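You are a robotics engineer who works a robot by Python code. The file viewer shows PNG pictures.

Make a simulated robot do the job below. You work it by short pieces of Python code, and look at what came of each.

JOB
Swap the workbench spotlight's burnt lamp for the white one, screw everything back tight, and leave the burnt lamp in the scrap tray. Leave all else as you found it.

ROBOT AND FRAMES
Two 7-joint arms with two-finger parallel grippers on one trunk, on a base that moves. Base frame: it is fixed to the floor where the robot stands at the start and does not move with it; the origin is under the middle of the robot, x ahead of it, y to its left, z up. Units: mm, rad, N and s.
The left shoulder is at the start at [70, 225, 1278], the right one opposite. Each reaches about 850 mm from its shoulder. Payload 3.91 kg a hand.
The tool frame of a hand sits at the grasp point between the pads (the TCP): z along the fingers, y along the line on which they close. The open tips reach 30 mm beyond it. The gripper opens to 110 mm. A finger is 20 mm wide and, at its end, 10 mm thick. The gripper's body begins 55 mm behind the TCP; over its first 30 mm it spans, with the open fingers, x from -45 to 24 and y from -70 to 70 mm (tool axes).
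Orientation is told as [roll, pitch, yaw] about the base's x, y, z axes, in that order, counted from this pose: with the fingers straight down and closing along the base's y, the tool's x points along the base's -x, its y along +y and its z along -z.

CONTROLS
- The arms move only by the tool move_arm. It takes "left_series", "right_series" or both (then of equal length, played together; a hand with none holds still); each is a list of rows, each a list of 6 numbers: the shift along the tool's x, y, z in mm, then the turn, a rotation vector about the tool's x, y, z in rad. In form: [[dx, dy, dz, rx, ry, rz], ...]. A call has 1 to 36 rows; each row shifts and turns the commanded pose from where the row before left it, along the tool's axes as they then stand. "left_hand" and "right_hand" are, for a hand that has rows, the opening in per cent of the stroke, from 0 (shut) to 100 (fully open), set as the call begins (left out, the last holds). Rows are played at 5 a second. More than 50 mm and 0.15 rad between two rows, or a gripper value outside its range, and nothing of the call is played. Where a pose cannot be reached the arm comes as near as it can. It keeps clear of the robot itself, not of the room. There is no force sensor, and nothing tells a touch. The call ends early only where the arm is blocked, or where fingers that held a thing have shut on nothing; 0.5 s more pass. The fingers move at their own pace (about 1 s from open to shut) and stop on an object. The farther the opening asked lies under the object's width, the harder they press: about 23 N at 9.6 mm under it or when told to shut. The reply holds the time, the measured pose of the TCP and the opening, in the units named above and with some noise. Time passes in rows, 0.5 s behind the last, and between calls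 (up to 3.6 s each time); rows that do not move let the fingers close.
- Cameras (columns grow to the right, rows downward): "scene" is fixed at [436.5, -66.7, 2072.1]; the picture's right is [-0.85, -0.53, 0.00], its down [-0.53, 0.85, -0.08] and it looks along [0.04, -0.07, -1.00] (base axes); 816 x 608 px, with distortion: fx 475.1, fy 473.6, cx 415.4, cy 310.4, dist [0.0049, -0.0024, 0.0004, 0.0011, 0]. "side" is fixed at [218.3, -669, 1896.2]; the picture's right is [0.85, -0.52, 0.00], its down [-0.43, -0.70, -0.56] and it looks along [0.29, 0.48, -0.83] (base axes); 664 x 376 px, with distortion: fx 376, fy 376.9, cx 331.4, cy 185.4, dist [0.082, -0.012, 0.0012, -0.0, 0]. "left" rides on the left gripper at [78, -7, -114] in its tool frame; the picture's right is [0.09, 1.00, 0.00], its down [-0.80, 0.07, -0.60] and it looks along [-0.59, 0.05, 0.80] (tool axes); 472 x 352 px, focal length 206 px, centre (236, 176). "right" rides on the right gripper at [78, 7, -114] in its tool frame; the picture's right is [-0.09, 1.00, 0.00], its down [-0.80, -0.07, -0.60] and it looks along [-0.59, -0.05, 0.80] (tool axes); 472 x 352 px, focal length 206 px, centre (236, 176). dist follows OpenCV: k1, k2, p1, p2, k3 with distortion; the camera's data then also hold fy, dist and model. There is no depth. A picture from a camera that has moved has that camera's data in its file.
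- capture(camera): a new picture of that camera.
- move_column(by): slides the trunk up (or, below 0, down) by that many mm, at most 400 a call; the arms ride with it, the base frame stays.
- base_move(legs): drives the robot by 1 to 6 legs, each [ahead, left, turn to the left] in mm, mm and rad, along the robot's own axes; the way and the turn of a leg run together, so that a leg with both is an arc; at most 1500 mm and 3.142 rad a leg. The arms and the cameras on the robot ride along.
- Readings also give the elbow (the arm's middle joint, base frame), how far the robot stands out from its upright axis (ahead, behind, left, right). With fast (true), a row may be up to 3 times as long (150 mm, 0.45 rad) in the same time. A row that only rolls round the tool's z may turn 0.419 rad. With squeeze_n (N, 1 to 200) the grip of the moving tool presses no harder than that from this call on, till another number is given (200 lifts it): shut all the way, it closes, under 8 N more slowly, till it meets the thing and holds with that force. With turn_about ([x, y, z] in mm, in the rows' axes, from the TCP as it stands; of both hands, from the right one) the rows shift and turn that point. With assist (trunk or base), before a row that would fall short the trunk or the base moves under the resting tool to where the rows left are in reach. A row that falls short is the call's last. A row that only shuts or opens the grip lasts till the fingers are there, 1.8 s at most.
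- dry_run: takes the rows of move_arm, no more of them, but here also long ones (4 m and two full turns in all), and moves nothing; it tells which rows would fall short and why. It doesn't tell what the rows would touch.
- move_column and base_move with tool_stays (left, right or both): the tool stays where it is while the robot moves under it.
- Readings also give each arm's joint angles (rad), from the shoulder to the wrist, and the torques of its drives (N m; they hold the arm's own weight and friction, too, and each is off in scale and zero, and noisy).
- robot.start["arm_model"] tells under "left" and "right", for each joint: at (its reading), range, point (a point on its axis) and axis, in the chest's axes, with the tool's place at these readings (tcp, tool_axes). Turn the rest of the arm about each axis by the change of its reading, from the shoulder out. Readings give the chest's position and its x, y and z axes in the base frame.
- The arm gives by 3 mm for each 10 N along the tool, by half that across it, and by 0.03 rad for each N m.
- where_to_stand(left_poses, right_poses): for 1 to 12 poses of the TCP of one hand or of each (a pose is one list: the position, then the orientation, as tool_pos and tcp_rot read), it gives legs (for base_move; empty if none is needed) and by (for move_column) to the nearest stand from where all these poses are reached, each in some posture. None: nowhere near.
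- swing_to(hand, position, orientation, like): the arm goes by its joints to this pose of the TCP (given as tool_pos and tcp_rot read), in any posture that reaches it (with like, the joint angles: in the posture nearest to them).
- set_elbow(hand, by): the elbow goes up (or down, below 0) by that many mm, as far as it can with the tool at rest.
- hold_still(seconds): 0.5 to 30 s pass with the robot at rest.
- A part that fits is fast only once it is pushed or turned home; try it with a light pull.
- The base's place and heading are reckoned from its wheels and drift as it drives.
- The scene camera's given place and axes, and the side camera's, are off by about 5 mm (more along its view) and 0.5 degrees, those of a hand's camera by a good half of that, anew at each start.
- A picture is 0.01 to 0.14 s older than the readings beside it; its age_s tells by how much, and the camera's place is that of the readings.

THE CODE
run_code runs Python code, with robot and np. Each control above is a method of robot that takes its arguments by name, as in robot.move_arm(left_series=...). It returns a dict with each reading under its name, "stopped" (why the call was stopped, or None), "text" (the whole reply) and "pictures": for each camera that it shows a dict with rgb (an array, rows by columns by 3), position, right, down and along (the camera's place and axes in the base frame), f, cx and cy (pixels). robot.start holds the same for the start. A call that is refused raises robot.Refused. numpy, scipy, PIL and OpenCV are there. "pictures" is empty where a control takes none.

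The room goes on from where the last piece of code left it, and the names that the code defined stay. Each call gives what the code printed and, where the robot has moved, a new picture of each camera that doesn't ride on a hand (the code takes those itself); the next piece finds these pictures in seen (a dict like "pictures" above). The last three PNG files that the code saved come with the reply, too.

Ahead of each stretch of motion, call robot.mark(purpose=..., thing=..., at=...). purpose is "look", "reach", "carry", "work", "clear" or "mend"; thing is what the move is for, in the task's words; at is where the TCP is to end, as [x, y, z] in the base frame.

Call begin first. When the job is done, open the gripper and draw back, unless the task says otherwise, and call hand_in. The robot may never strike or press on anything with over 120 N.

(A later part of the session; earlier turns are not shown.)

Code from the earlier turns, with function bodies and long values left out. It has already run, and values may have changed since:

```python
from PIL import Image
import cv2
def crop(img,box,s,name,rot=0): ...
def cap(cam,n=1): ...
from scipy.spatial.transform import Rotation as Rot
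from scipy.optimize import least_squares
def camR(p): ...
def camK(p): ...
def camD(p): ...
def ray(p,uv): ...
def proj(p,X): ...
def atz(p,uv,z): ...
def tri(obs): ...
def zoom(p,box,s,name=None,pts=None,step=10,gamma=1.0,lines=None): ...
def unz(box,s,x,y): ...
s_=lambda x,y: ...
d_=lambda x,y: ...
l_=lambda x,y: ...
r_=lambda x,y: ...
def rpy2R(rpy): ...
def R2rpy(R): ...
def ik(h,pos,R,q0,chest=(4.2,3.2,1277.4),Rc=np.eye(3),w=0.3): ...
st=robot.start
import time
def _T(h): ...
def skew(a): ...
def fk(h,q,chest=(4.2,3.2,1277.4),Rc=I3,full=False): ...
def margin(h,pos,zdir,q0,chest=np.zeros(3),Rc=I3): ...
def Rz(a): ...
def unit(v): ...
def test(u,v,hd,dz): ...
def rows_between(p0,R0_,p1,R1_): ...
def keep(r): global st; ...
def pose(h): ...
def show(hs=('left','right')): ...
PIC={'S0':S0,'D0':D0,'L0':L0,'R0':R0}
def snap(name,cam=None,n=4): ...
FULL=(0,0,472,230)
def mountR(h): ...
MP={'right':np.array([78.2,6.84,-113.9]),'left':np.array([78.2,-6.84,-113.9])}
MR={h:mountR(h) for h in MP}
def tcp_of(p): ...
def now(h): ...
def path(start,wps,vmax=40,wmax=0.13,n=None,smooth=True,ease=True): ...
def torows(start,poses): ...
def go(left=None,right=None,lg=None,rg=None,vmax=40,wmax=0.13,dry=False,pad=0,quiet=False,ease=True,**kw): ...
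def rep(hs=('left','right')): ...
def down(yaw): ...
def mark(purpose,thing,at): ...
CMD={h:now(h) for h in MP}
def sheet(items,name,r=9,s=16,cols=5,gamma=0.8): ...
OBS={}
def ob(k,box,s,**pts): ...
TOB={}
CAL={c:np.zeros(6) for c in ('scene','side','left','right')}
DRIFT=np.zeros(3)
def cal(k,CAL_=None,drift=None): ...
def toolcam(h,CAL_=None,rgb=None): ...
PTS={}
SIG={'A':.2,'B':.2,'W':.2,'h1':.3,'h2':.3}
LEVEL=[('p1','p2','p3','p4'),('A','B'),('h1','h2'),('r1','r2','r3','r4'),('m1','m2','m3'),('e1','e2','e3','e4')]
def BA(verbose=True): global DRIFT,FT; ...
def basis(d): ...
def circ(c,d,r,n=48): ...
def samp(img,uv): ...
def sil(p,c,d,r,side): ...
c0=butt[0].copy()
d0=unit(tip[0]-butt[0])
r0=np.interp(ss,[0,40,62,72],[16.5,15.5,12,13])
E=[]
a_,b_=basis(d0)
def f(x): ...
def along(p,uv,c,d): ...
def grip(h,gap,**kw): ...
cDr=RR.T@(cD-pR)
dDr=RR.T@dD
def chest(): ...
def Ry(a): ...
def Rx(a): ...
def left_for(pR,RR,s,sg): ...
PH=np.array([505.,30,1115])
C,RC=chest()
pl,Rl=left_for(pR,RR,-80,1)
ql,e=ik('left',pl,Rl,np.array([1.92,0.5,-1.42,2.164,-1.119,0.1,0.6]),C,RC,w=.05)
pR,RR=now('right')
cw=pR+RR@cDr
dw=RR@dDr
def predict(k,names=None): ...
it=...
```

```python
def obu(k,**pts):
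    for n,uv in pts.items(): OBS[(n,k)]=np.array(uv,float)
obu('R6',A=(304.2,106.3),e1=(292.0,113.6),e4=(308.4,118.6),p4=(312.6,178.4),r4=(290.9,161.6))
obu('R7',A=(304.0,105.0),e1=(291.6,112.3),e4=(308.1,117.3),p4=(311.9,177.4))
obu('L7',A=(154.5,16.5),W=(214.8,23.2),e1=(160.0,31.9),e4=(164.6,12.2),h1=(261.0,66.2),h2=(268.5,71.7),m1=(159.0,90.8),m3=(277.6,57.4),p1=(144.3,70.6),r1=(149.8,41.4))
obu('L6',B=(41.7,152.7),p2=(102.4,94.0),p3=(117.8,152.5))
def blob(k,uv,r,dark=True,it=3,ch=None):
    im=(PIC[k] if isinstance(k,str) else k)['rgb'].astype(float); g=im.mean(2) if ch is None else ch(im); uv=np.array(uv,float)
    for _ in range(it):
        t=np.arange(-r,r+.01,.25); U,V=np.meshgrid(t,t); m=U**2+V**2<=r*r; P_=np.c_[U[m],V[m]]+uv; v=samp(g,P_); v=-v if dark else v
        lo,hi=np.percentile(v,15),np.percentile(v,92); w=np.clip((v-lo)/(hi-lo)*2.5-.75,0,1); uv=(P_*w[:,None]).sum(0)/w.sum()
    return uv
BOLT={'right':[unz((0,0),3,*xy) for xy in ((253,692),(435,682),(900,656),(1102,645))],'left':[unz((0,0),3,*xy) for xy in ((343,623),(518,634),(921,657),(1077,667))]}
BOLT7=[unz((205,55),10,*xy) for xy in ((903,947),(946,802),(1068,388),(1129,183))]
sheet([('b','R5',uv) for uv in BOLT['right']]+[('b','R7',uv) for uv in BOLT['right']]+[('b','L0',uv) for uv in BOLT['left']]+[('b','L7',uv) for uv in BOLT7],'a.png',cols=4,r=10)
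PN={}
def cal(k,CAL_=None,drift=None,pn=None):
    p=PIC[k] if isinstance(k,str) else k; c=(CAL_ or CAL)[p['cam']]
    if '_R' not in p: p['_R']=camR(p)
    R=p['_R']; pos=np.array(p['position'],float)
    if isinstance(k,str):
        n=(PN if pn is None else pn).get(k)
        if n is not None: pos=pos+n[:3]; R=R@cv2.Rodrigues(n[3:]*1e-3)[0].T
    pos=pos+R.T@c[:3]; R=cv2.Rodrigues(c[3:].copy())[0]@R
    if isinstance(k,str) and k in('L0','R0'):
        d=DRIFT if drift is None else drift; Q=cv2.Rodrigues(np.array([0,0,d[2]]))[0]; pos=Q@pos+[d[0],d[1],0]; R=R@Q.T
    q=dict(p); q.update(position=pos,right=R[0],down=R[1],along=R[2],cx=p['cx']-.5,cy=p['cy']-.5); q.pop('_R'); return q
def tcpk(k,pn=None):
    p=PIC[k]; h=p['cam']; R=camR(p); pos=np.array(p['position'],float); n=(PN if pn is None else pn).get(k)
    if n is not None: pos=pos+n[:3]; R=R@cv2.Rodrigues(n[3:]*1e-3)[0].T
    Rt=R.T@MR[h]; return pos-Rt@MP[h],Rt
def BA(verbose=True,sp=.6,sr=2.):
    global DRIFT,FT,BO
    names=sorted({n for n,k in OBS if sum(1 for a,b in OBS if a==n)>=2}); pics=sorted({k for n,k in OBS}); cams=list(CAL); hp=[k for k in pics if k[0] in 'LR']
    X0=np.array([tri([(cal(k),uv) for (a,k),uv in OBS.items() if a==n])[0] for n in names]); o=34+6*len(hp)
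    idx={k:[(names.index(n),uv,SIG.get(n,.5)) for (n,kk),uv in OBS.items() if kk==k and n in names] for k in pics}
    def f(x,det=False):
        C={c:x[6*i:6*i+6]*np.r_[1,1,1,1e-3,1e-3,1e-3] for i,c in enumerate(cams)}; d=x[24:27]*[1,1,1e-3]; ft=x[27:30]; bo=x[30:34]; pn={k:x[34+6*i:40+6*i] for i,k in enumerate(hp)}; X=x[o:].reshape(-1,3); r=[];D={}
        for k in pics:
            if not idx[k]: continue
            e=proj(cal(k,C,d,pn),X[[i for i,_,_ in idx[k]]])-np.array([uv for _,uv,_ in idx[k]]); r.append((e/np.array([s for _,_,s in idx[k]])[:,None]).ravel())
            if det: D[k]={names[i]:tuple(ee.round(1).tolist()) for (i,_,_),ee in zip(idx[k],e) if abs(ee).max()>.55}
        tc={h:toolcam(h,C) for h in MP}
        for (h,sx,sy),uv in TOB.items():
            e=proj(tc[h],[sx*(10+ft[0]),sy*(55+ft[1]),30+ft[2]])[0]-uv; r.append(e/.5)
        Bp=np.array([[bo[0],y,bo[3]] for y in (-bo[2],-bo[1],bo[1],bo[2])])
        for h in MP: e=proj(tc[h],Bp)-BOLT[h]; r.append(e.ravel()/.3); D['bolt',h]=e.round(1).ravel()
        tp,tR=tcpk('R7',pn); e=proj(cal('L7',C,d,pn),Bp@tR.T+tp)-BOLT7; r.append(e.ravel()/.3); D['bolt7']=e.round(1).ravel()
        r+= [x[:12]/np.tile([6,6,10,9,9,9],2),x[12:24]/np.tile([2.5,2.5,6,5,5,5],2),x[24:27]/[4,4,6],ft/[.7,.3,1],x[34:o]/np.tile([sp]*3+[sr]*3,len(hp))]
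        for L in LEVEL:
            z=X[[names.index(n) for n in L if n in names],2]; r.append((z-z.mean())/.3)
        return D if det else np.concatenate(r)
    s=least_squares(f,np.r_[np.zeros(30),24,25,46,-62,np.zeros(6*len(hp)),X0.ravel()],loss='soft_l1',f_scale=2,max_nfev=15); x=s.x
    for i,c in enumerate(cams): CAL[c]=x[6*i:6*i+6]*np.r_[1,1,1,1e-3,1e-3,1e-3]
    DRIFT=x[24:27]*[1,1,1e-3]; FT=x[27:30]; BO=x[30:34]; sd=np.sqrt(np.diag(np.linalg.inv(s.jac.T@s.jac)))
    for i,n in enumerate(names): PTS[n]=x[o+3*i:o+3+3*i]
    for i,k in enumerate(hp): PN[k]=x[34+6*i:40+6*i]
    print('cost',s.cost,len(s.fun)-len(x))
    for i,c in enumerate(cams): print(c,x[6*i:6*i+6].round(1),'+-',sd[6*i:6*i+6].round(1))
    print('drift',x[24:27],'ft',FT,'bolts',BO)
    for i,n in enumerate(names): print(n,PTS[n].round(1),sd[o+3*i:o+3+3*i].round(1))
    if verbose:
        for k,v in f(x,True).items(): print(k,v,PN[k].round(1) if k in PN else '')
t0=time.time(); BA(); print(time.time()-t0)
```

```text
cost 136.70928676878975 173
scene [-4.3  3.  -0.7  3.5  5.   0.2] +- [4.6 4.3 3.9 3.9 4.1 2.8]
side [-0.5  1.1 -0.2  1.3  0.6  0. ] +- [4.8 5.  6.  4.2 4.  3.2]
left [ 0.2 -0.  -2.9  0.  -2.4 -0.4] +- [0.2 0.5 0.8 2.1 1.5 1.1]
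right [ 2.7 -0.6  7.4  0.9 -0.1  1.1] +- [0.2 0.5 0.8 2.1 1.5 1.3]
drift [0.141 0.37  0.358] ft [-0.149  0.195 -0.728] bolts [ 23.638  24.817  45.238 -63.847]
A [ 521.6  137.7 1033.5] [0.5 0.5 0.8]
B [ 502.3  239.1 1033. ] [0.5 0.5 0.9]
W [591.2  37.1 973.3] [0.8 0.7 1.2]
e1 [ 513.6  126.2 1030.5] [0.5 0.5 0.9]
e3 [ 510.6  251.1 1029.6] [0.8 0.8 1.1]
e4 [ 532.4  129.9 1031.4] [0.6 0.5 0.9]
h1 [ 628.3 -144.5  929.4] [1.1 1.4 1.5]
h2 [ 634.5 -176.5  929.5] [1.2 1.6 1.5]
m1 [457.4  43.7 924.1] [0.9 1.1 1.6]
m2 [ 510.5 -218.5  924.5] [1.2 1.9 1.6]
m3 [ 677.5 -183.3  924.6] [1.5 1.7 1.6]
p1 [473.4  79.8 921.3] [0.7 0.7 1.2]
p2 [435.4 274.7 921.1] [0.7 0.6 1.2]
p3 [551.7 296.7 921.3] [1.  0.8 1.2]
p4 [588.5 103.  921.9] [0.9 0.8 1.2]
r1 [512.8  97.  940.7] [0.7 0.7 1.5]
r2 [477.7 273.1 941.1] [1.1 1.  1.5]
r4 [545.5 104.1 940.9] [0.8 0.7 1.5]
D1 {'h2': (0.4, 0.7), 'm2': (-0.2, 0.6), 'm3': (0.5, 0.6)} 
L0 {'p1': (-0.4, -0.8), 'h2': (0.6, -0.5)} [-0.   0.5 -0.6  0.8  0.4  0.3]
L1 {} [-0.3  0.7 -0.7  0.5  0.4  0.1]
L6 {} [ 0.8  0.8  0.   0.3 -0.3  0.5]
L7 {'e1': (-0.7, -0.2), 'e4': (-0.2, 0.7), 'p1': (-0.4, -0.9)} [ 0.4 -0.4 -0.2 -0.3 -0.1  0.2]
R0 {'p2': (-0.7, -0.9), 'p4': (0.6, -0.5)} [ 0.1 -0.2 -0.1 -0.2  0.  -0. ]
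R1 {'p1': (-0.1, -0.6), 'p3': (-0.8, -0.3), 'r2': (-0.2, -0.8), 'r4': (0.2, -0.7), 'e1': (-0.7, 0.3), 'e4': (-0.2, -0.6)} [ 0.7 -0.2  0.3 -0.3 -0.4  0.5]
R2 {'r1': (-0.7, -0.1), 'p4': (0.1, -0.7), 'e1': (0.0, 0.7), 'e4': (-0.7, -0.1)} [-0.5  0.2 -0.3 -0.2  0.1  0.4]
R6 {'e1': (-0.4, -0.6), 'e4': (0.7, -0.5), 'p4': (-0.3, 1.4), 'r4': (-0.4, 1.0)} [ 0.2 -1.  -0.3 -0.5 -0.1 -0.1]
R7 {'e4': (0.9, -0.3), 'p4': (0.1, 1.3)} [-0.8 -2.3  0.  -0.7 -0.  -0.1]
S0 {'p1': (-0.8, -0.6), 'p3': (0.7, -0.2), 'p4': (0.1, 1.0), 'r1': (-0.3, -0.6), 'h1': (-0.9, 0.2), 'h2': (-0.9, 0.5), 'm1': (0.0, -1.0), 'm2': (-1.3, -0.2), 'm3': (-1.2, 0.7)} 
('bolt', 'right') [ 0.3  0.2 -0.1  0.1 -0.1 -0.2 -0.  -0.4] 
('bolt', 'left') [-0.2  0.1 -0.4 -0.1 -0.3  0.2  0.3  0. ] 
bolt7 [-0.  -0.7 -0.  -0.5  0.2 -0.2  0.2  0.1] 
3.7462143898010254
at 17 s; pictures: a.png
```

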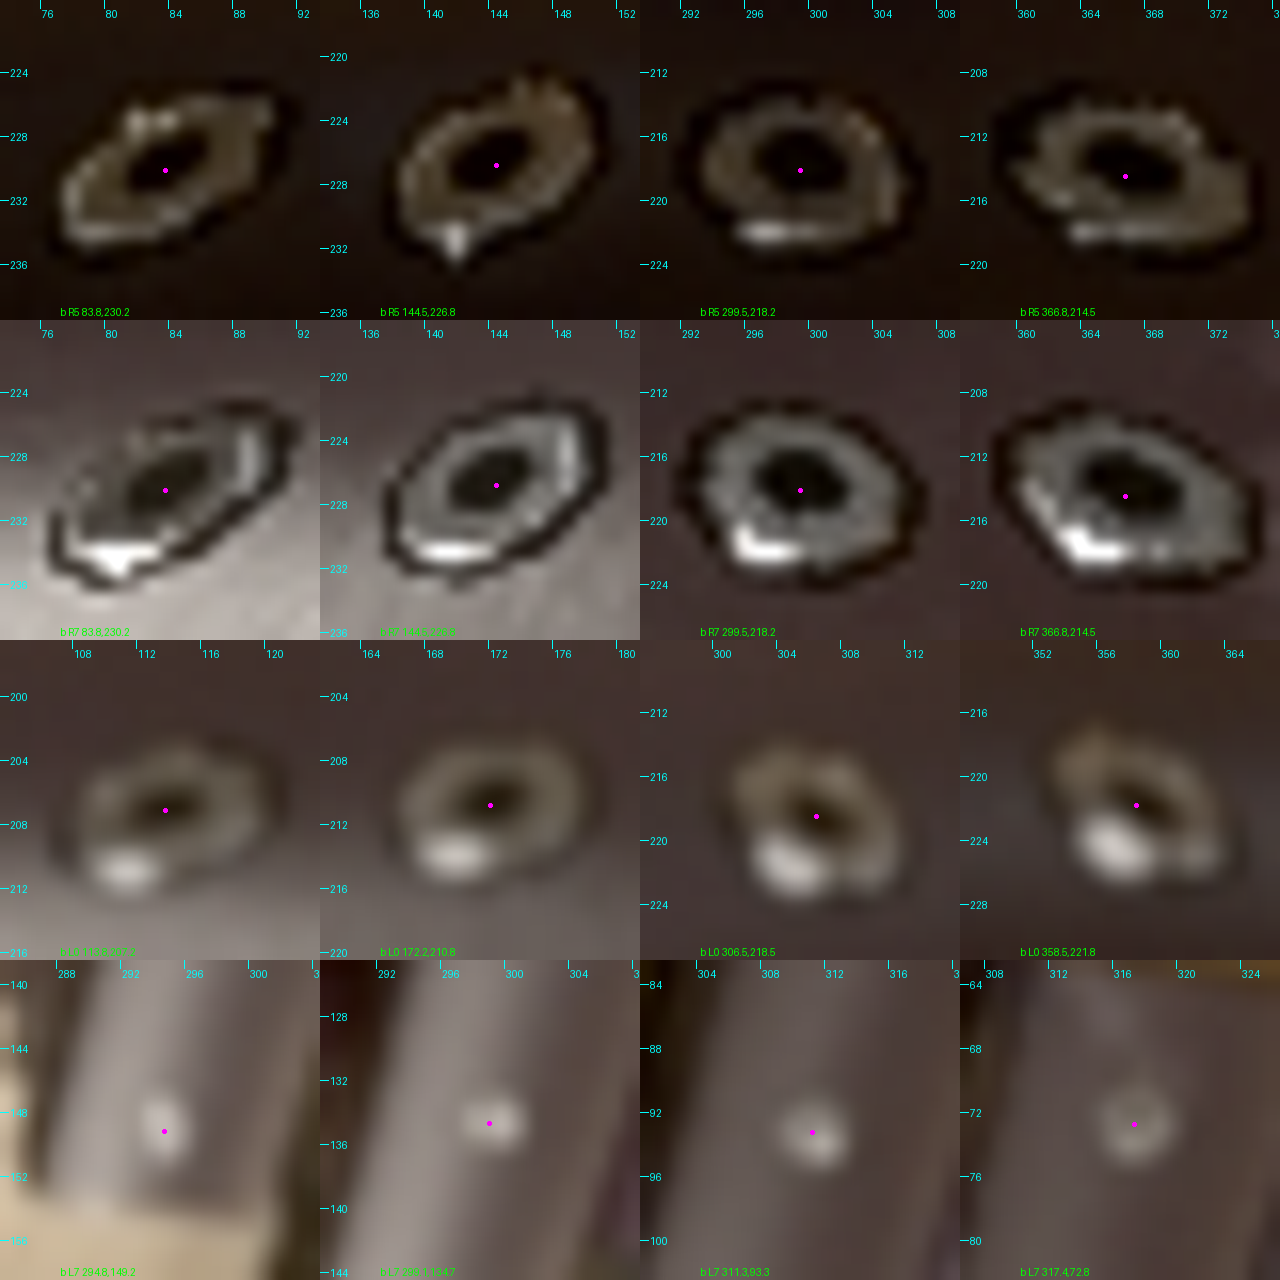

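```python
BOLT['right']=[(84.0,229.7),(144.1,226.4),(299.6,217.6),(367.2,213.8)]
def avgpose(a,b,w=.5): return a[0]+(b[0]-a[0])*w, Rot.from_rotvec(w*Rot.from_matrix(b[1]@a[1].T).as_rotvec()).as_matrix()@a[1]
def fuse(p):
    h=p['cam']
    if h not in MP or 'raw' in p: return
    a=tcp_of(p); b=(np.array(p['st'][h+'_tool_pos']),rpy2R(p['st'][h+'_tcp_rot'])); p['raw']=(a,b)
    t,R=avgpose(a,b); M=MR[h]@R.T; p.update(position=t+R@MP[h],right=M[0],down=M[1],along=M[2]); p.pop('_R',None)
dd=[]
for k,p in PIC.items():
    fuse(p)
    if 'raw' in p:
        a,b=p['raw']; dd.append(np.r_[a[0]-b[0],1000*Rot.from_matrix(a[1]@b[1].T).as_rotvec()]); print(k,dd[-1].round(1),p['age_s'])
print(np.std(dd,0))
def snap(name,cam=None,n=4):
    cam=cam or {'S':'scene','D':'side','L':'left','R':'right'}[name[0]]
    p=cap(cam,n); p['cam']=cam; p['st']=st; fuse(p); PIC[name]=p; return p
def now(h):
    p=dict(robot.capture(camera=h)['pictures'][h]); p['cam']=h; return avgpose(tcp_of(p),pose(h))
_ls=least_squares
def least_squares(*a,**k):
    if k.get('max_nfev')==15: k['max_nfev']=60; k['x_scale']='jac'
    return _ls(*a,**k)
BA(sp=.6,sr=1.5)
```

```text
L0 [ 0.3  1.2 -0.3 -0.3 -1.1  0.3] 0.114
R0 [-0.5  0.5 -0.4  1.1 -1.2 -1.6] 0.093
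L1 [ 0.7 -0.2  0.2 -0.7 -0.4 -1.2] 0.087
R1 [-0.4 -0.3  0.3  1.7  2.  -2.5] 0.1
R2 [ 0.2  0.1  1.2 -1.3 -0.9  1.2] 0.112
L2 [-0.  -0.  -2.1  0.5  0.7 -0. ] 0.099
R3 [-1.2 -1.4 -0.   0.6 -2.7 -0.9] 0.091
R4 [-0.1  0.6 -0.6  0.4  1.2 -0.3] 0.105
R5 [-0.   0.7 -0.7  0.7  1.2  0.2] 0.119
R6 [-0.4 -0.5  0.1 -0.3  1.9 -0.8] 0.098
L6 [-0.3  0.3  0.4  1.9  1.7 -0.8] 0.118
R7 [-0.2  1.5  0.3  0.2 -0.5 -2.9] 0.115
L7 [-1.6 -1.3  1.8 -0.6 -0.2  4.7] 0.102
[0.578 0.819 0.908 0.908 1.38  1.805]
cost 52.54741814418094 173
scene [-1.   3.5 10.   4.6 11.6  7.7] +- [4.1 4.  3.4 3.7 3.7 2.2]
side [ 0.3  1.2 -0.5 -0.6  2.5 -2.8] +- [4.7 4.9 5.5 4.1 4.  2.7]
left [-0.4 -0.3 -3.8  1.1 -8.1  0.4] +- [0.2 0.5 0.7 1.9 1.3 1.1]
right [ 2.5 -0.8  6.7  4.1 -2.3  3.5] +- [0.2 0.5 0.7 2.  1.4 1.1]
drift [0.61  0.724 0.606] ft [-0.08   0.312 -1.108] bolts [ 23.8    25.059  45.62  -64.053]
A [ 522.1  138.8 1033.6] [0.4 0.4 0.7]
B [ 502.   240.1 1033.8] [0.5 0.4 0.7]
W [590.8  39.2 975.8] [0.7 0.7 1.1]
e1 [ 514.4  127.1 1030.3] [0.5 0.5 0.8]
e3 [ 509.9  251.9 1030.4] [0.7 0.7 0.8]
e4 [ 533.3  131.  1030.6] [0.5 0.5 0.8]
h1 [ 627.9 -140.9  931.9] [1.  1.2 1.3]
h2 [ 634.3 -172.9  931.9] [1.1 1.4 1.3]
m1 [457.3  46.1 927.2] [0.8 0.9 1.5]
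m2 [ 510.8 -215.   927.2] [1.  1.7 1.5]
m3 [ 676.9 -180.1  927.3] [1.3 1.5 1.5]
p1 [473.5  81.3 923.8] [0.6 0.6 1. ]
p2 [435.1 275.6 923.6] [0.6 0.6 1. ]
p3 [551.1 298.1 923.8] [0.9 0.7 1. ]
p4 [589.  104.3 923.8] [0.7 0.7 1. ]
r1 [512.5  98.7 943.4] [0.7 0.6 1.3]
r2 [477.7 274.2 943.4] [0.9 0.9 1.3]
r4 [545.7 105.4 943.3] [0.7 0.6 1.3]
D1 {'m1': (-0.3, -0.6)} 
L0 {'p1': (-0.6, -0.5)} [-0.1  0.   0.   0.7  0.6 -0.4]
L1 {} [-0.1 -0.1 -0.1 -0.2  0.3 -0.2]
L6 {} [ 0.4  0.1  0.1 -0.1 -0.7  0.8]
L7 {'e1': (-0.6, -0.3), 'p1': (-0.4, -0.7)} [ 0.2 -0.2 -0.2  0.8  0.6  0.2]
R0 {'p2': (0.1, -0.6), 'p4': (0.6, -0.3)} [ 0.1  0.  -0.1  0.2  0.3  0.1]
R1 {'p3': (-0.6, -0.0), 'e1': (-0.6, 0.2), 'e4': (0.0, -0.9)} [ 0.1  0.5  0.1 -0.3 -0.  -0. ]
R2 {'e1': (-0.1, 0.9), 'e4': (-1.0, -0.1)} [-0.3  0.7  0.4  0.7 -0.1  2.6]
R6 {'e4': (0.7, 0.0), 'p4': (-0.3, 0.7)} [ 0.2 -0.3  0.1 -0.9 -0.  -0.5]
R7 {'e4': (0.8, 0.0), 'p4': (0.1, 0.6)} [-0.5 -0.5 -0.2 -1.  -0.5 -0.8]
S0 {} 
('bolt', 'right') [-0.1 -0.1  0.2 -0.1  0.2  0.  -0.2  0.1] 
('bolt', 'left') [-0.   0.1 -0.1 -0.2 -0.1  0.1  0.1 -0.1] 
bolt7 [-0.2 -0.3 -0.1 -0.1  0.2 -0.1  0.3  0.1]
at 17 s; pictures: none, as the robot has not moved
```

```python
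# axis as it lay (new calibration)
RAYS=[ray(cal(k),uv) for k,i,side,uv in E]
def f(x):
    c=c0+x[0]*a_+x[1]*b_; d=unit(d0+x[2]*a_+x[3]*b_); r=[]
    for (k,i,side,uv),(o,v) in zip(E,RAYS):
        n=unit(np.cross(d,v)); r.append((abs((o-c)@n)-x[4+i]*(1+x[15+['R0','R1','R2','R3','S0','D1'].index(k)]))/(np.linalg.norm(o-c)/PIC[k]['f']))
    for k,uv in (('R3',(242.1,201.5)),('S0',unz((320,240),9,760,262)),('D1',unz((225,75),8,990,1043)),('R1',unz((0,85),8,50,482)),('R0',unz((140,140),12,128,602)),('R2',unz((130,80),8,367,1015))):
        o,v=ray(cal(k),uv); r.append(2*(o-c)@unit(np.cross(d,v))/(np.linalg.norm(o-c)/PIC[k]['f']))
    return np.r_[r,x[15:]*5]
s=least_squares(f,np.r_[np.zeros(4),r0,np.zeros(6)],loss='soft_l1',f_scale=.4); x=s.x
cD=c0+x[0]*a_+x[1]*b_; dD=unit(d0+x[2]*a_+x[3]*b_); print(cD,dD,x[4:15].round(1),x[15:],np.std(s.fun))
print('s tip',along(cal('R3'),(242.1,201.8),cD,dD),along(cal('S0'),unz((320,240),9,760,262),cD,dD),'butt',along(cal('R3'),unz((150,0),6,445,45),cD,dD))
pP,RP=avgpose(tcpk('R4'),tcpk('R5')); print('in tool at pick',RP.T@(cD-pP),RP.T@dD)
tp,tR=tcpk('R7')
mids=[('R7',unz((0,0),3,(559+756)/2,(119+98)/2)),('R7',unz((0,0),3,(641+748)/2,(450+438)/2)),('R7',unz((0,0),3,707,525)),('R7',unz((0,0),3,714.5,608)),
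      ('L7',unz((205,55),10,329,672)),('L7',unz((205,55),10,323,510)),('L7',unz((205,55),10,322,400))]
def f(x):
    c=tp+tR@np.array([71,x[0],x[1]]); d=tR@unit([-1,x[2],x[3]]); r=[]
    for k,uv in mids:
        o,v=ray(cal(k),uv); r.append((o-c)@unit(np.cross(d,v)))
    return np.array(r)
s=least_squares(f,[0,14,0,.08]); print(s.x,s.fun)
```

```text
[498.535 -35.028 939.95 ] [ 0.392 -0.917 -0.077] [17.6 17.  16.7 16.5 16.4 16.1 15.  13.4 13.3 13.9 13.6] [-0.014  0.017  0.015 -0.022  0.021 -0.02 ] 0.40141825801539177
s tip 178.23034336346828 176.92818667739857 butt -12.505889913871956
in tool at pick [71.02   0.83  12.989] [-0.997 -0.004  0.078]
[ 0.34  13.025  0.001  0.078] [ 0.049 -0.341  0.422 -0.13  -0.07   0.147 -0.074]
at 17 s; pictures: none, as the robot has not moved
```

```python
cDr=np.array([71,0.35,13.0]); dDr=unit([-1,0.001,0.078])
pR,RR=tcpk('R7'); CMD['left']=tcpk('L7')
w=[left_for(pR,RR,10,1)]
if go(left=w,dry=True,vmax=25):
    mark('reach','screwdriver',w[0][0]); go(left=w,lg=48,vmax=25,quiet=True); rep()
    zoom(snap('R8'),FULL,3,'a.png',step=20); snap('S8'); snap('D8'); zoom(snap('L8'),FULL,3,'b.png',step=20,lines=[proj(toolcam('left'),[[0,0,-20],[0,0,168]])])
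    a=left_for(*now('right'),10,1); b=now('left'); print('left off',b[1].T@(a[0]-b[0]),1000*Rot.from_matrix(b[1].T@a[1]).as_rotvec())
```

```text
6 rows: every row is in reach
t 18.2 stopped None chest [57.9, 122.3, 1277.3]
left [475.2, 74.1, 1149.5] [0.703, 0.007, -2.521] gap 48.1 q [1.77, 0.358, -1.485, 2.032, -1.03, -0.147, 0.55] tq [13.87, 0.36, 8.41, -1.95, 1.12, -0.45, 0.02]
right [505.5, 29.8, 1116.2] [0.006, 0.789, -0.95] gap 26.3 q [2.026, 1.07, -2.004, 1.836, -1.112, 0.923, -2.62] tq [14.27, -2.73, 8.89, -0.94, 0.79, 0.94, 0.0]
   left cam-derived [ 474.42   73.73 1149.7 ] [ 0.702  0.007 -2.522] err [-0.36  0.42  0.01] [ 3.7 -0.4  4.8] mrad
   right cam-derived [ 505.43   30.58 1116.41] [ 0.007  0.789 -0.951] err [0.43 0.58 1.41] [ 5.5 -1.8  4.3] mrad
left off [0.633 0.47  0.008] [-1.687 -4.201  1.636]
at 18 s; pictures: scene, side, a.png, b.png
```

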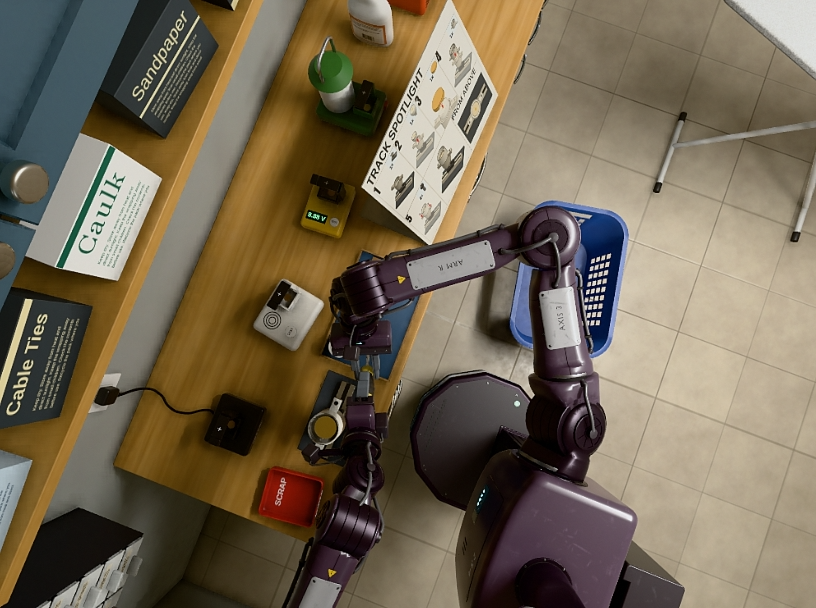

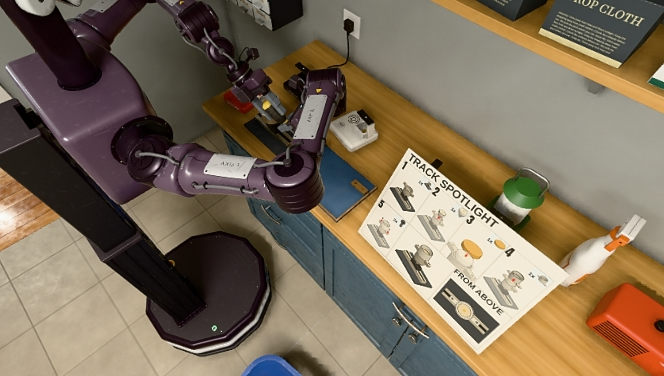

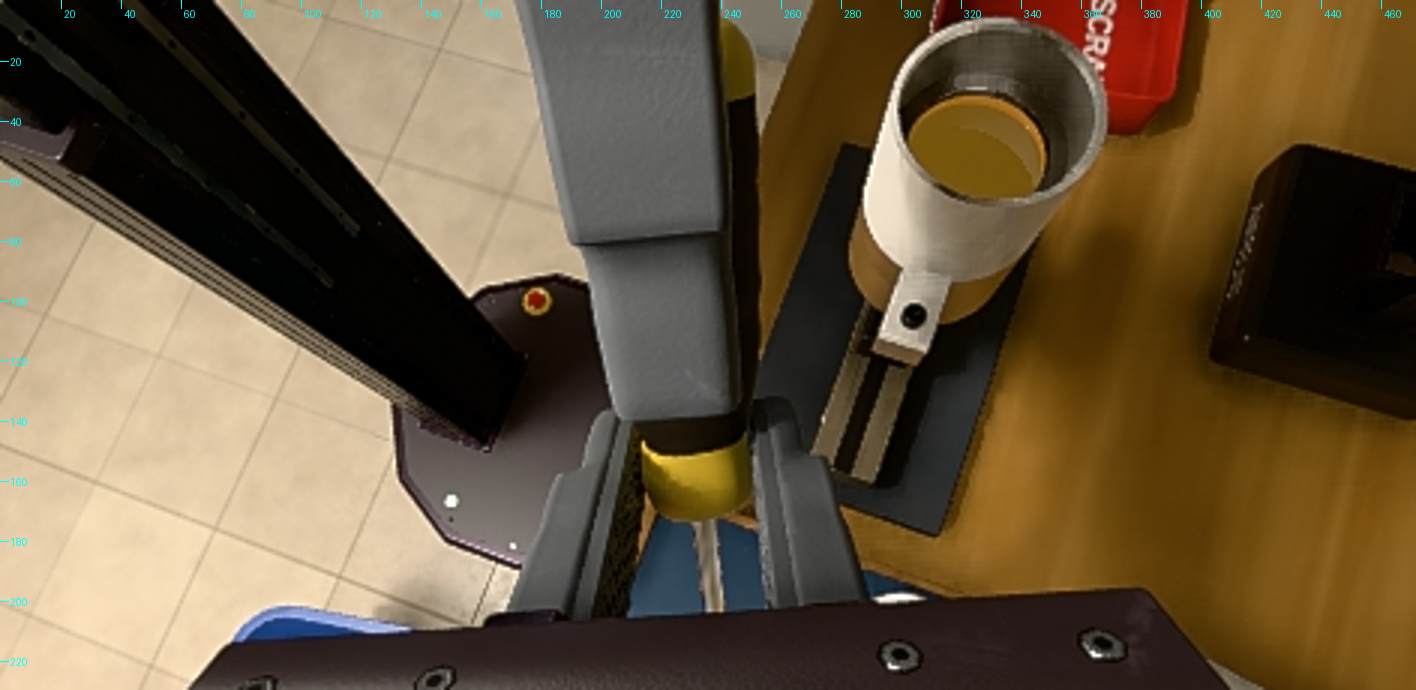

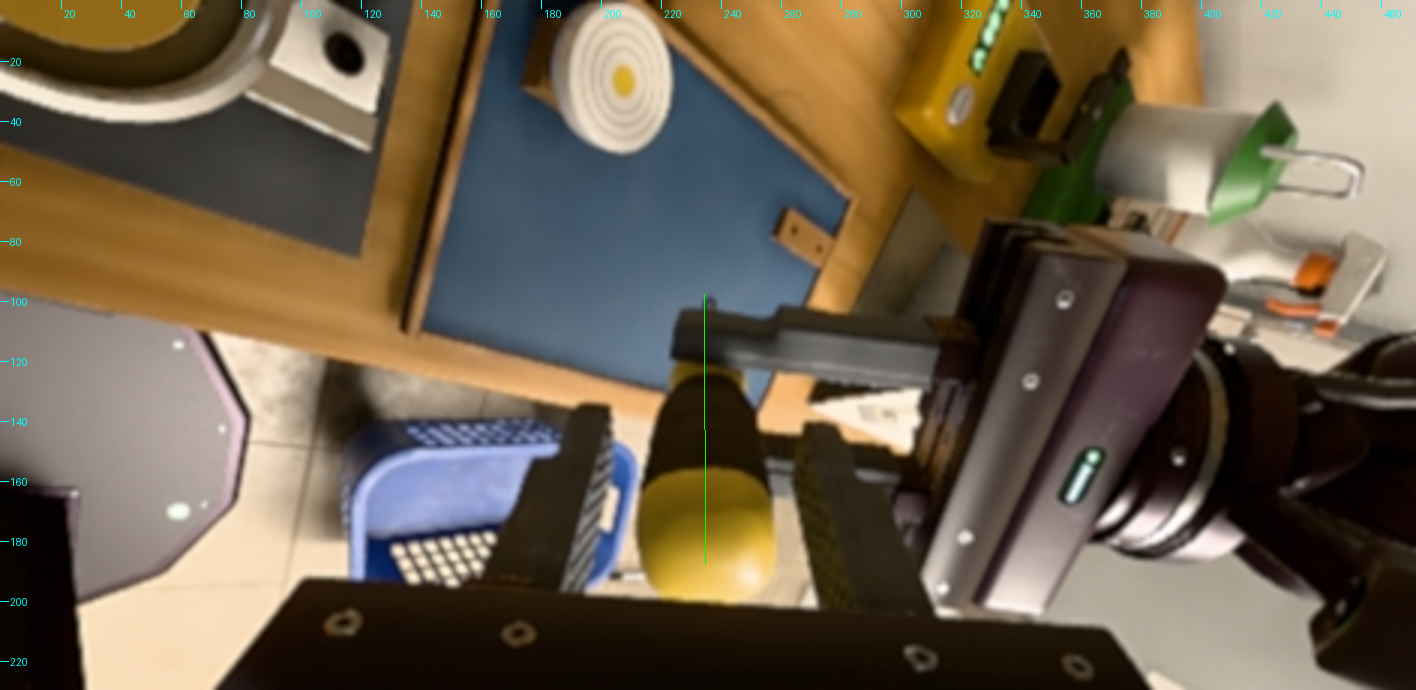

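```python
tc=toolcam('right')
def onplane(p,uv,c,n):
    o,v=ray(p,uv); return o+v*((np.array(c)-o)@n)/(v@n)
nL=unit(np.cross(dDr,[0,1,0])); print(nL)
for off,pts in ((34,[(612,400),(741,392)]),(34,[(587,262),(729,250)]),(38,[(571,235),(724,222)]),(38,[(520,10),(721,5)])):
    X=[onplane(tc,unz((0,0),3,*xy),cDr+off*nL,nL) for xy in pts]; print(off,X[0].round(1),X[1].round(1),'mid y',(X[0][1]+X[1][1])/2)
zoom(PIC['R8'],(160,0,270,150),8,'a.png',gamma=.8)
```

```text
[-0.078  0.    -0.997]
34 [ 34.1  -9.5 -18.2] [ 33.7  10.8 -18.2] mid y 0.6433805255800387
34 [ 55.   -9.  -19.9] [ 54.9  10.2 -19.8] mid y 0.6036085135702418
38 [ 59.3  -9.4 -24.2] [ 59.1   9.7 -24.2] mid y 0.1348378840783946
38 [ 80.9  -9.7 -25.9] [ 79.6  10.8 -25.8] mid y 0.5249691915777444
at 18 s; pictures: a.png
```

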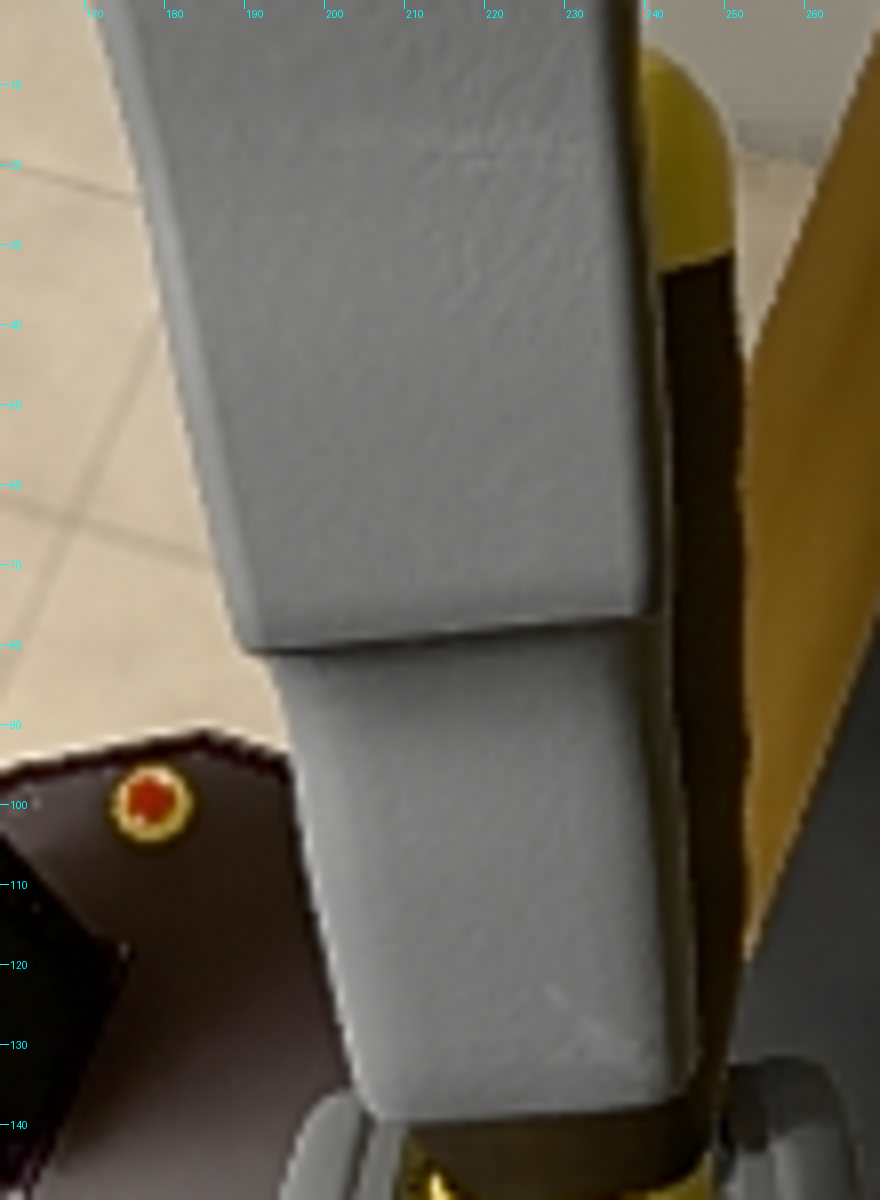

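```python
grip('left',0)
snap('R9'); snap('L9'); HAND=dict(L=now('left'),R=now('right'),Lq=st['left_joint angles'],Rq=st['right_joint angles'])
if 24<st['left_finger_gap']<37:
    mark('clear','screwdriver',PH); grip('right',60)
    snap('R10'); snap('L10'); print(st['left_finger_gap'])
    zoom(PIC['R10'],FULL,3,'a.png',step=20)
    a=zoom(PIC['L9'],(190,80,280,210),8,pts=proj(toolcam('left'),[[0,0,z] for z in (-8,60,168)]));b=zoom(PIC['L10'],(190,80,280,210),8,pts=proj(toolcam('left'),[[0,0,z] for z in (-8,60,168)]))
    def hcat(ims,name):
        im=Image.new('RGB',(sum(i.width for i in ims),max(i.height for i in ims))); x=0
        for i in ims: im.paste(i,(x,0)); x+=i.width
        im.save(name)
    hcat([a,b],'b.png')
```

```text
t 19.4 stopped None chest [57.9, 122.4, 1277.3]
left [475.1, 74.0, 1149.7] [0.699, 0.007, -2.524] gap 29.6 q [1.772, 0.356, -1.484, 2.028, -1.033, -0.14, 0.55] tq [14.85, 1.45, 8.71, -3.05, 1.02, -0.72, 0.05]
   left cam-derived [ 474.78   73.58 1149.92] [ 0.699  0.006 -2.523] err [0.   0.26 0.22] [5.9 2.6 3.9] mrad
t 21.2 stopped None chest [57.8, 122.5, 1277.3]
right [502.6, 32.2, 1115.2] [0.004, 0.791, -0.952] gap 60.1 q [2.023, 1.07, -2.002, 1.84, -1.108, 0.923, -2.613] tq [15.09, -2.15, 8.2, -0.89, 0.54, 0.93, -0.08]
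   right cam-derived [ 503.91   31.83 1115.98] [ 0.003  0.79  -0.954] err [-1.09  1.83  0.98] [5.5 1.  3.9] mrad
29.6
at 21 s; pictures: scene, side, a.png, b.png
```

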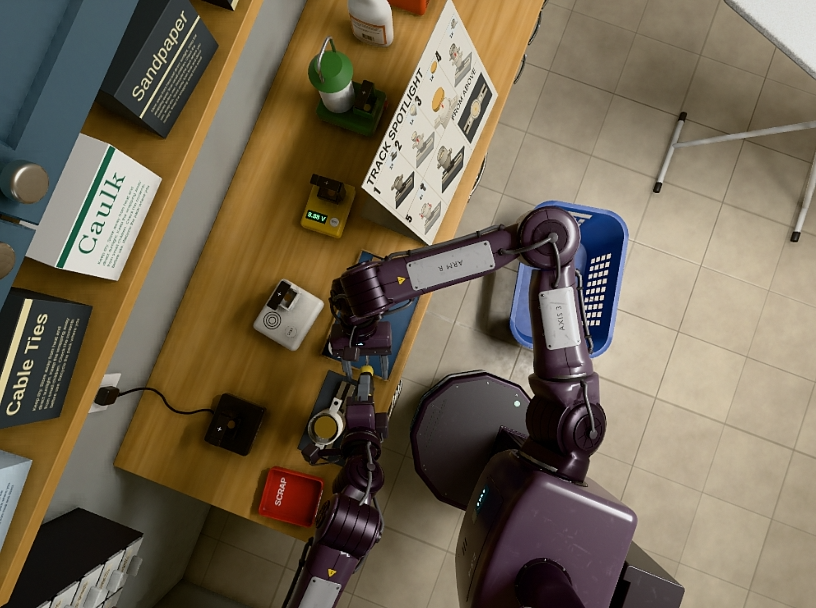

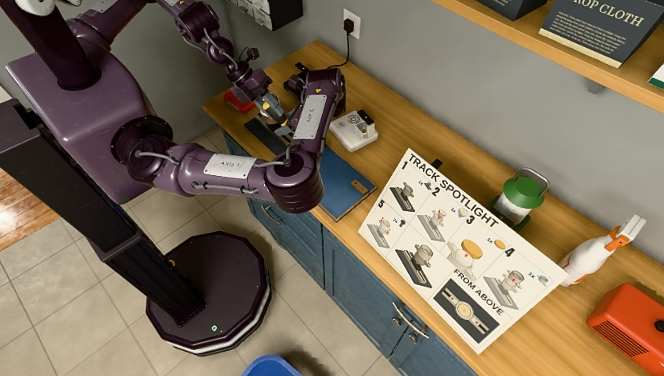

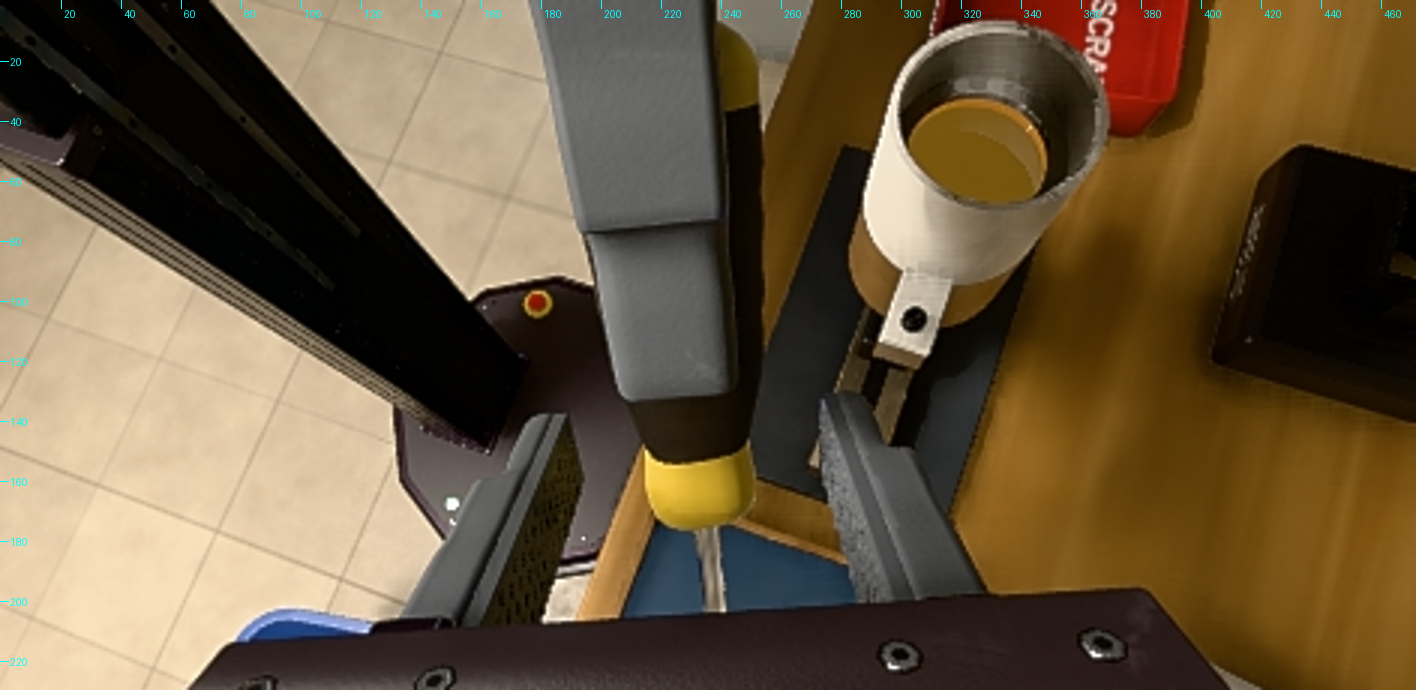

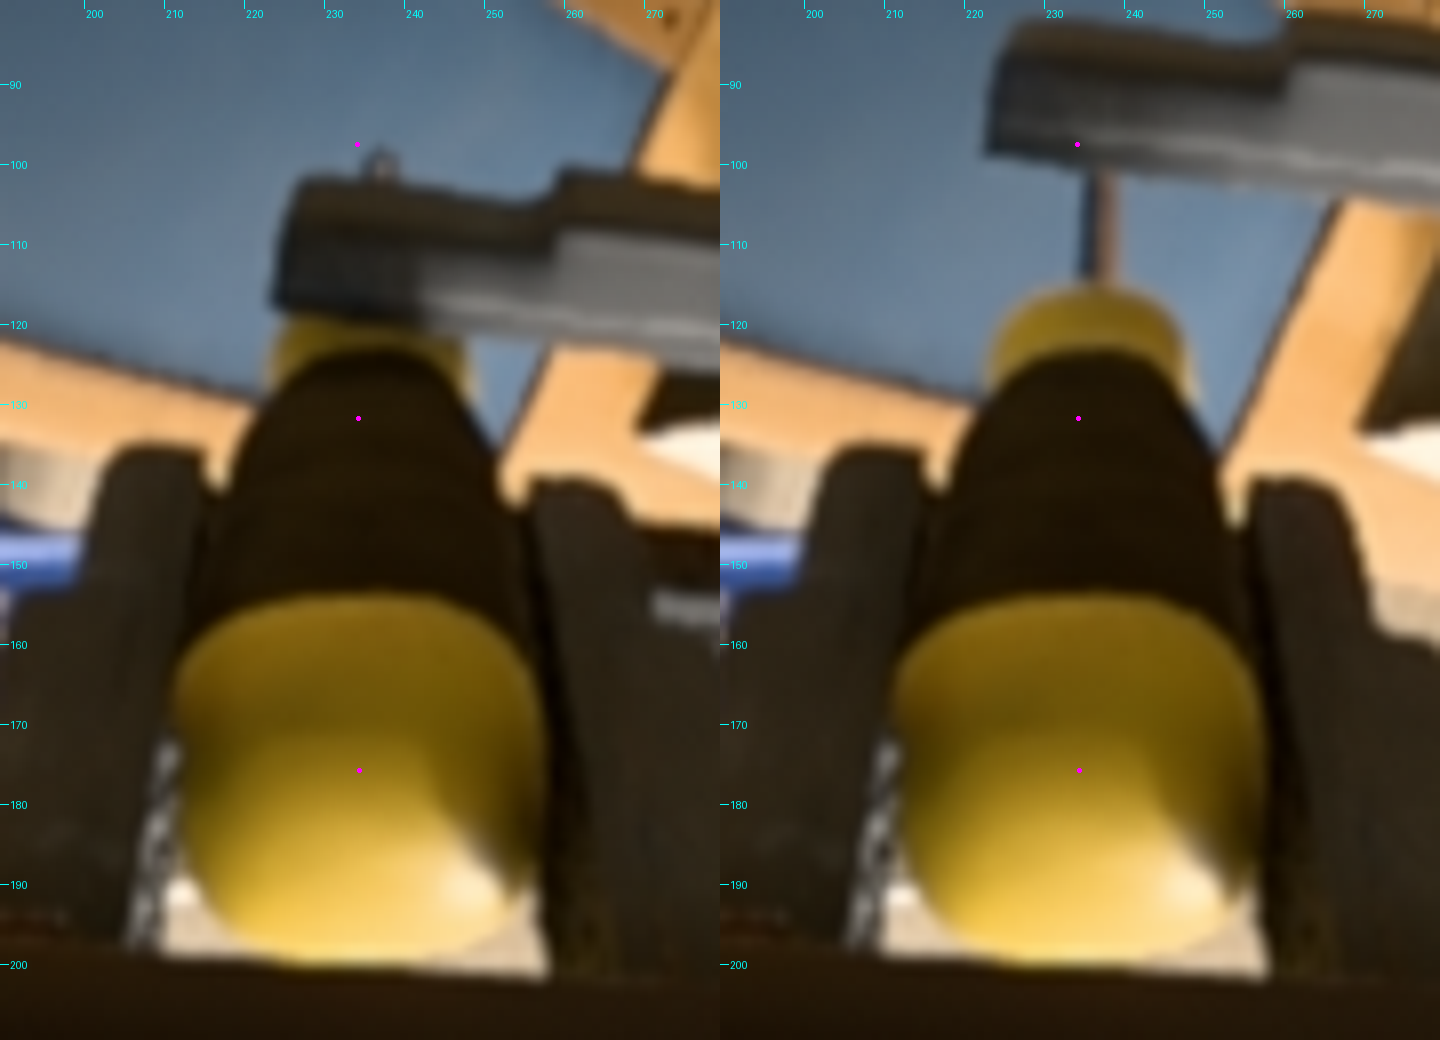

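```python
S=cal('S0');Dc=cal('D1')
def sd(a,b): return tri([(S,unz((190,230),4,*a)),(Dc,unz((235,60),7,*b))])
print('alarm +',sd((357,257),(917,402)),'speaker',sd((329,362),(830,415)),'charger +',sd((118,797),(481,59)))
print('alarm corners',[atz(S,unz((190,230),4,*a),950).round() for a in ((373,197),(538,295),(415,483),(252,380))])
print('charger corners',[atz(S,unz((190,230),4,*a),945).round() for a in ((135,652),(305,712),(225,903),(57,840))])
print('card',tri([(S,(430,245)),(Dc,(358,232))])[0],tri([(S,(361,187)),(Dc,(408,148))])[0])
print('tray',[tri([(S,unz((190,230),4,*a)),(cal('L0'),unz((0,0),3,*b))]) for a,b in (((530,1000),(717,408)),((483,1187),(888,385)),((278,1135),(896,540)),((327,950),(752,560)))])
# ring circles from R2,R1,R7
def fitcirc(obs,c,r,fixxy=False):
    RY=[ray(cal(k) if isinstance(k,str) else k,uv) for k,uv in obs]
    def f(x):
        return np.array([np.linalg.norm((o+v*(x[2]-o[2])/v[2])[:2]-x[:2])-x[3] for o,v in RY]+([(x[0]-c[0])*5,(x[1]-c[1])*5] if fixxy else []))
    s=least_squares(f,np.r_[c,r]); return s.x.round(2),round(np.std(s.fun),2)
z2=lambda L:[('R2',unz((240,0),7,*a)) for a in L]; z1=lambda L:[('R1',unz((145,90),8,*a)) for a in L]; z7=lambda L:[('R7',unz((0,0),3,*a)) for a in L]
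print('top outer',fitcirc(z2([(1400,149),(1510,210),(1549,340),(1500,530),(1400,668),(1250,780),(1050,843)])+z1([(322,840),(335,905),(775,840),(765,900)])+z7([(1000,17),(940,36),(900,85),(1070,40),(1106,105)]),[512,189,1075],35))
print('top inner',fitcirc(z2([(868,640),(900,500),(1000,350),(1150,235),(1330,196),(1497,350),(1040,815)])+z1([(530,692),(420,722),(345,830),(680,740)])+z7([(1000,200),(930,178),(902,125),(1060,183)]),[512,189,1075],32))
print('bottom',fitcirc(z2([(690,540),(735,380),(850,240),(1000,165)])+z1([(550,517),(450,545),(395,610),(680,555),(740,620)])+z7([(985,279),(1030,262),(875,240)]),[512,189,1028],35))
print('lip',fitcirc(z2([(1300,380),(1262,520),(1150,650),(1000,712),(1250,280)])+z1([(570,883),(470,853),(410,770),(690,820)])+z7([(980,96),(925,112),(1035,125)]),[512,189,1050],27))
```

```text
alarm + (array([ 761.981,    9.131, 1015.029]), [array([-0.1, -0.1]), array([-0.1,  0. ])]) speaker (array([761.282,  74.485, 950.123]), [array([0., 0.]), array([ 0., -0.])]) charger + (array([ 709.653,  327.034, 1011.769]), [array([-0.3, -0.4]), array([-0.3,  0.1])])
alarm corners [array([794., -21., 950.]), array([679., -25., 950.]), array([679., 107., 950.]), array([794., 108., 950.])]
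charger corners [array([765., 278., 945.]), array([661., 253., 945.]), array([640., 369., 945.]), array([742., 392., 945.])]
card [ 545.172 -281.805  916.324] [ 692.161 -257.375 1175.758]
tray [(array([460.705, 325.728, 926.804]), [array([ 0.1, -0. ]), array([0.1, 0.1])]), (array([426.28 , 424.292, 945.23 ]), [array([-0.8,  1. ]), array([-1.3, -0.6])]), (array([540.662, 461.047, 948.906]), [array([-0.5,  0.7]), array([-0.8, -0.3])]), (array([575.932, 362.696, 939.337]), [array([-0.5,  0.4]), array([-0.5, -0.3])])]
top outer (array([ 512.54,  189.32, 1070.55,   32.79]), np.float64(0.58))
top inner (array([ 511.93,  188.94, 1069.43,   29.54]), np.float64(0.35))
bottom (array([ 513.24,  189.18, 1028.93,   33.65]), np.float64(0.98))
lip (array([ 511.83,  189.25, 1051.33,   23.38]), np.float64(0.46))
at 21 s; pictures: none, as the robot has not moved
```

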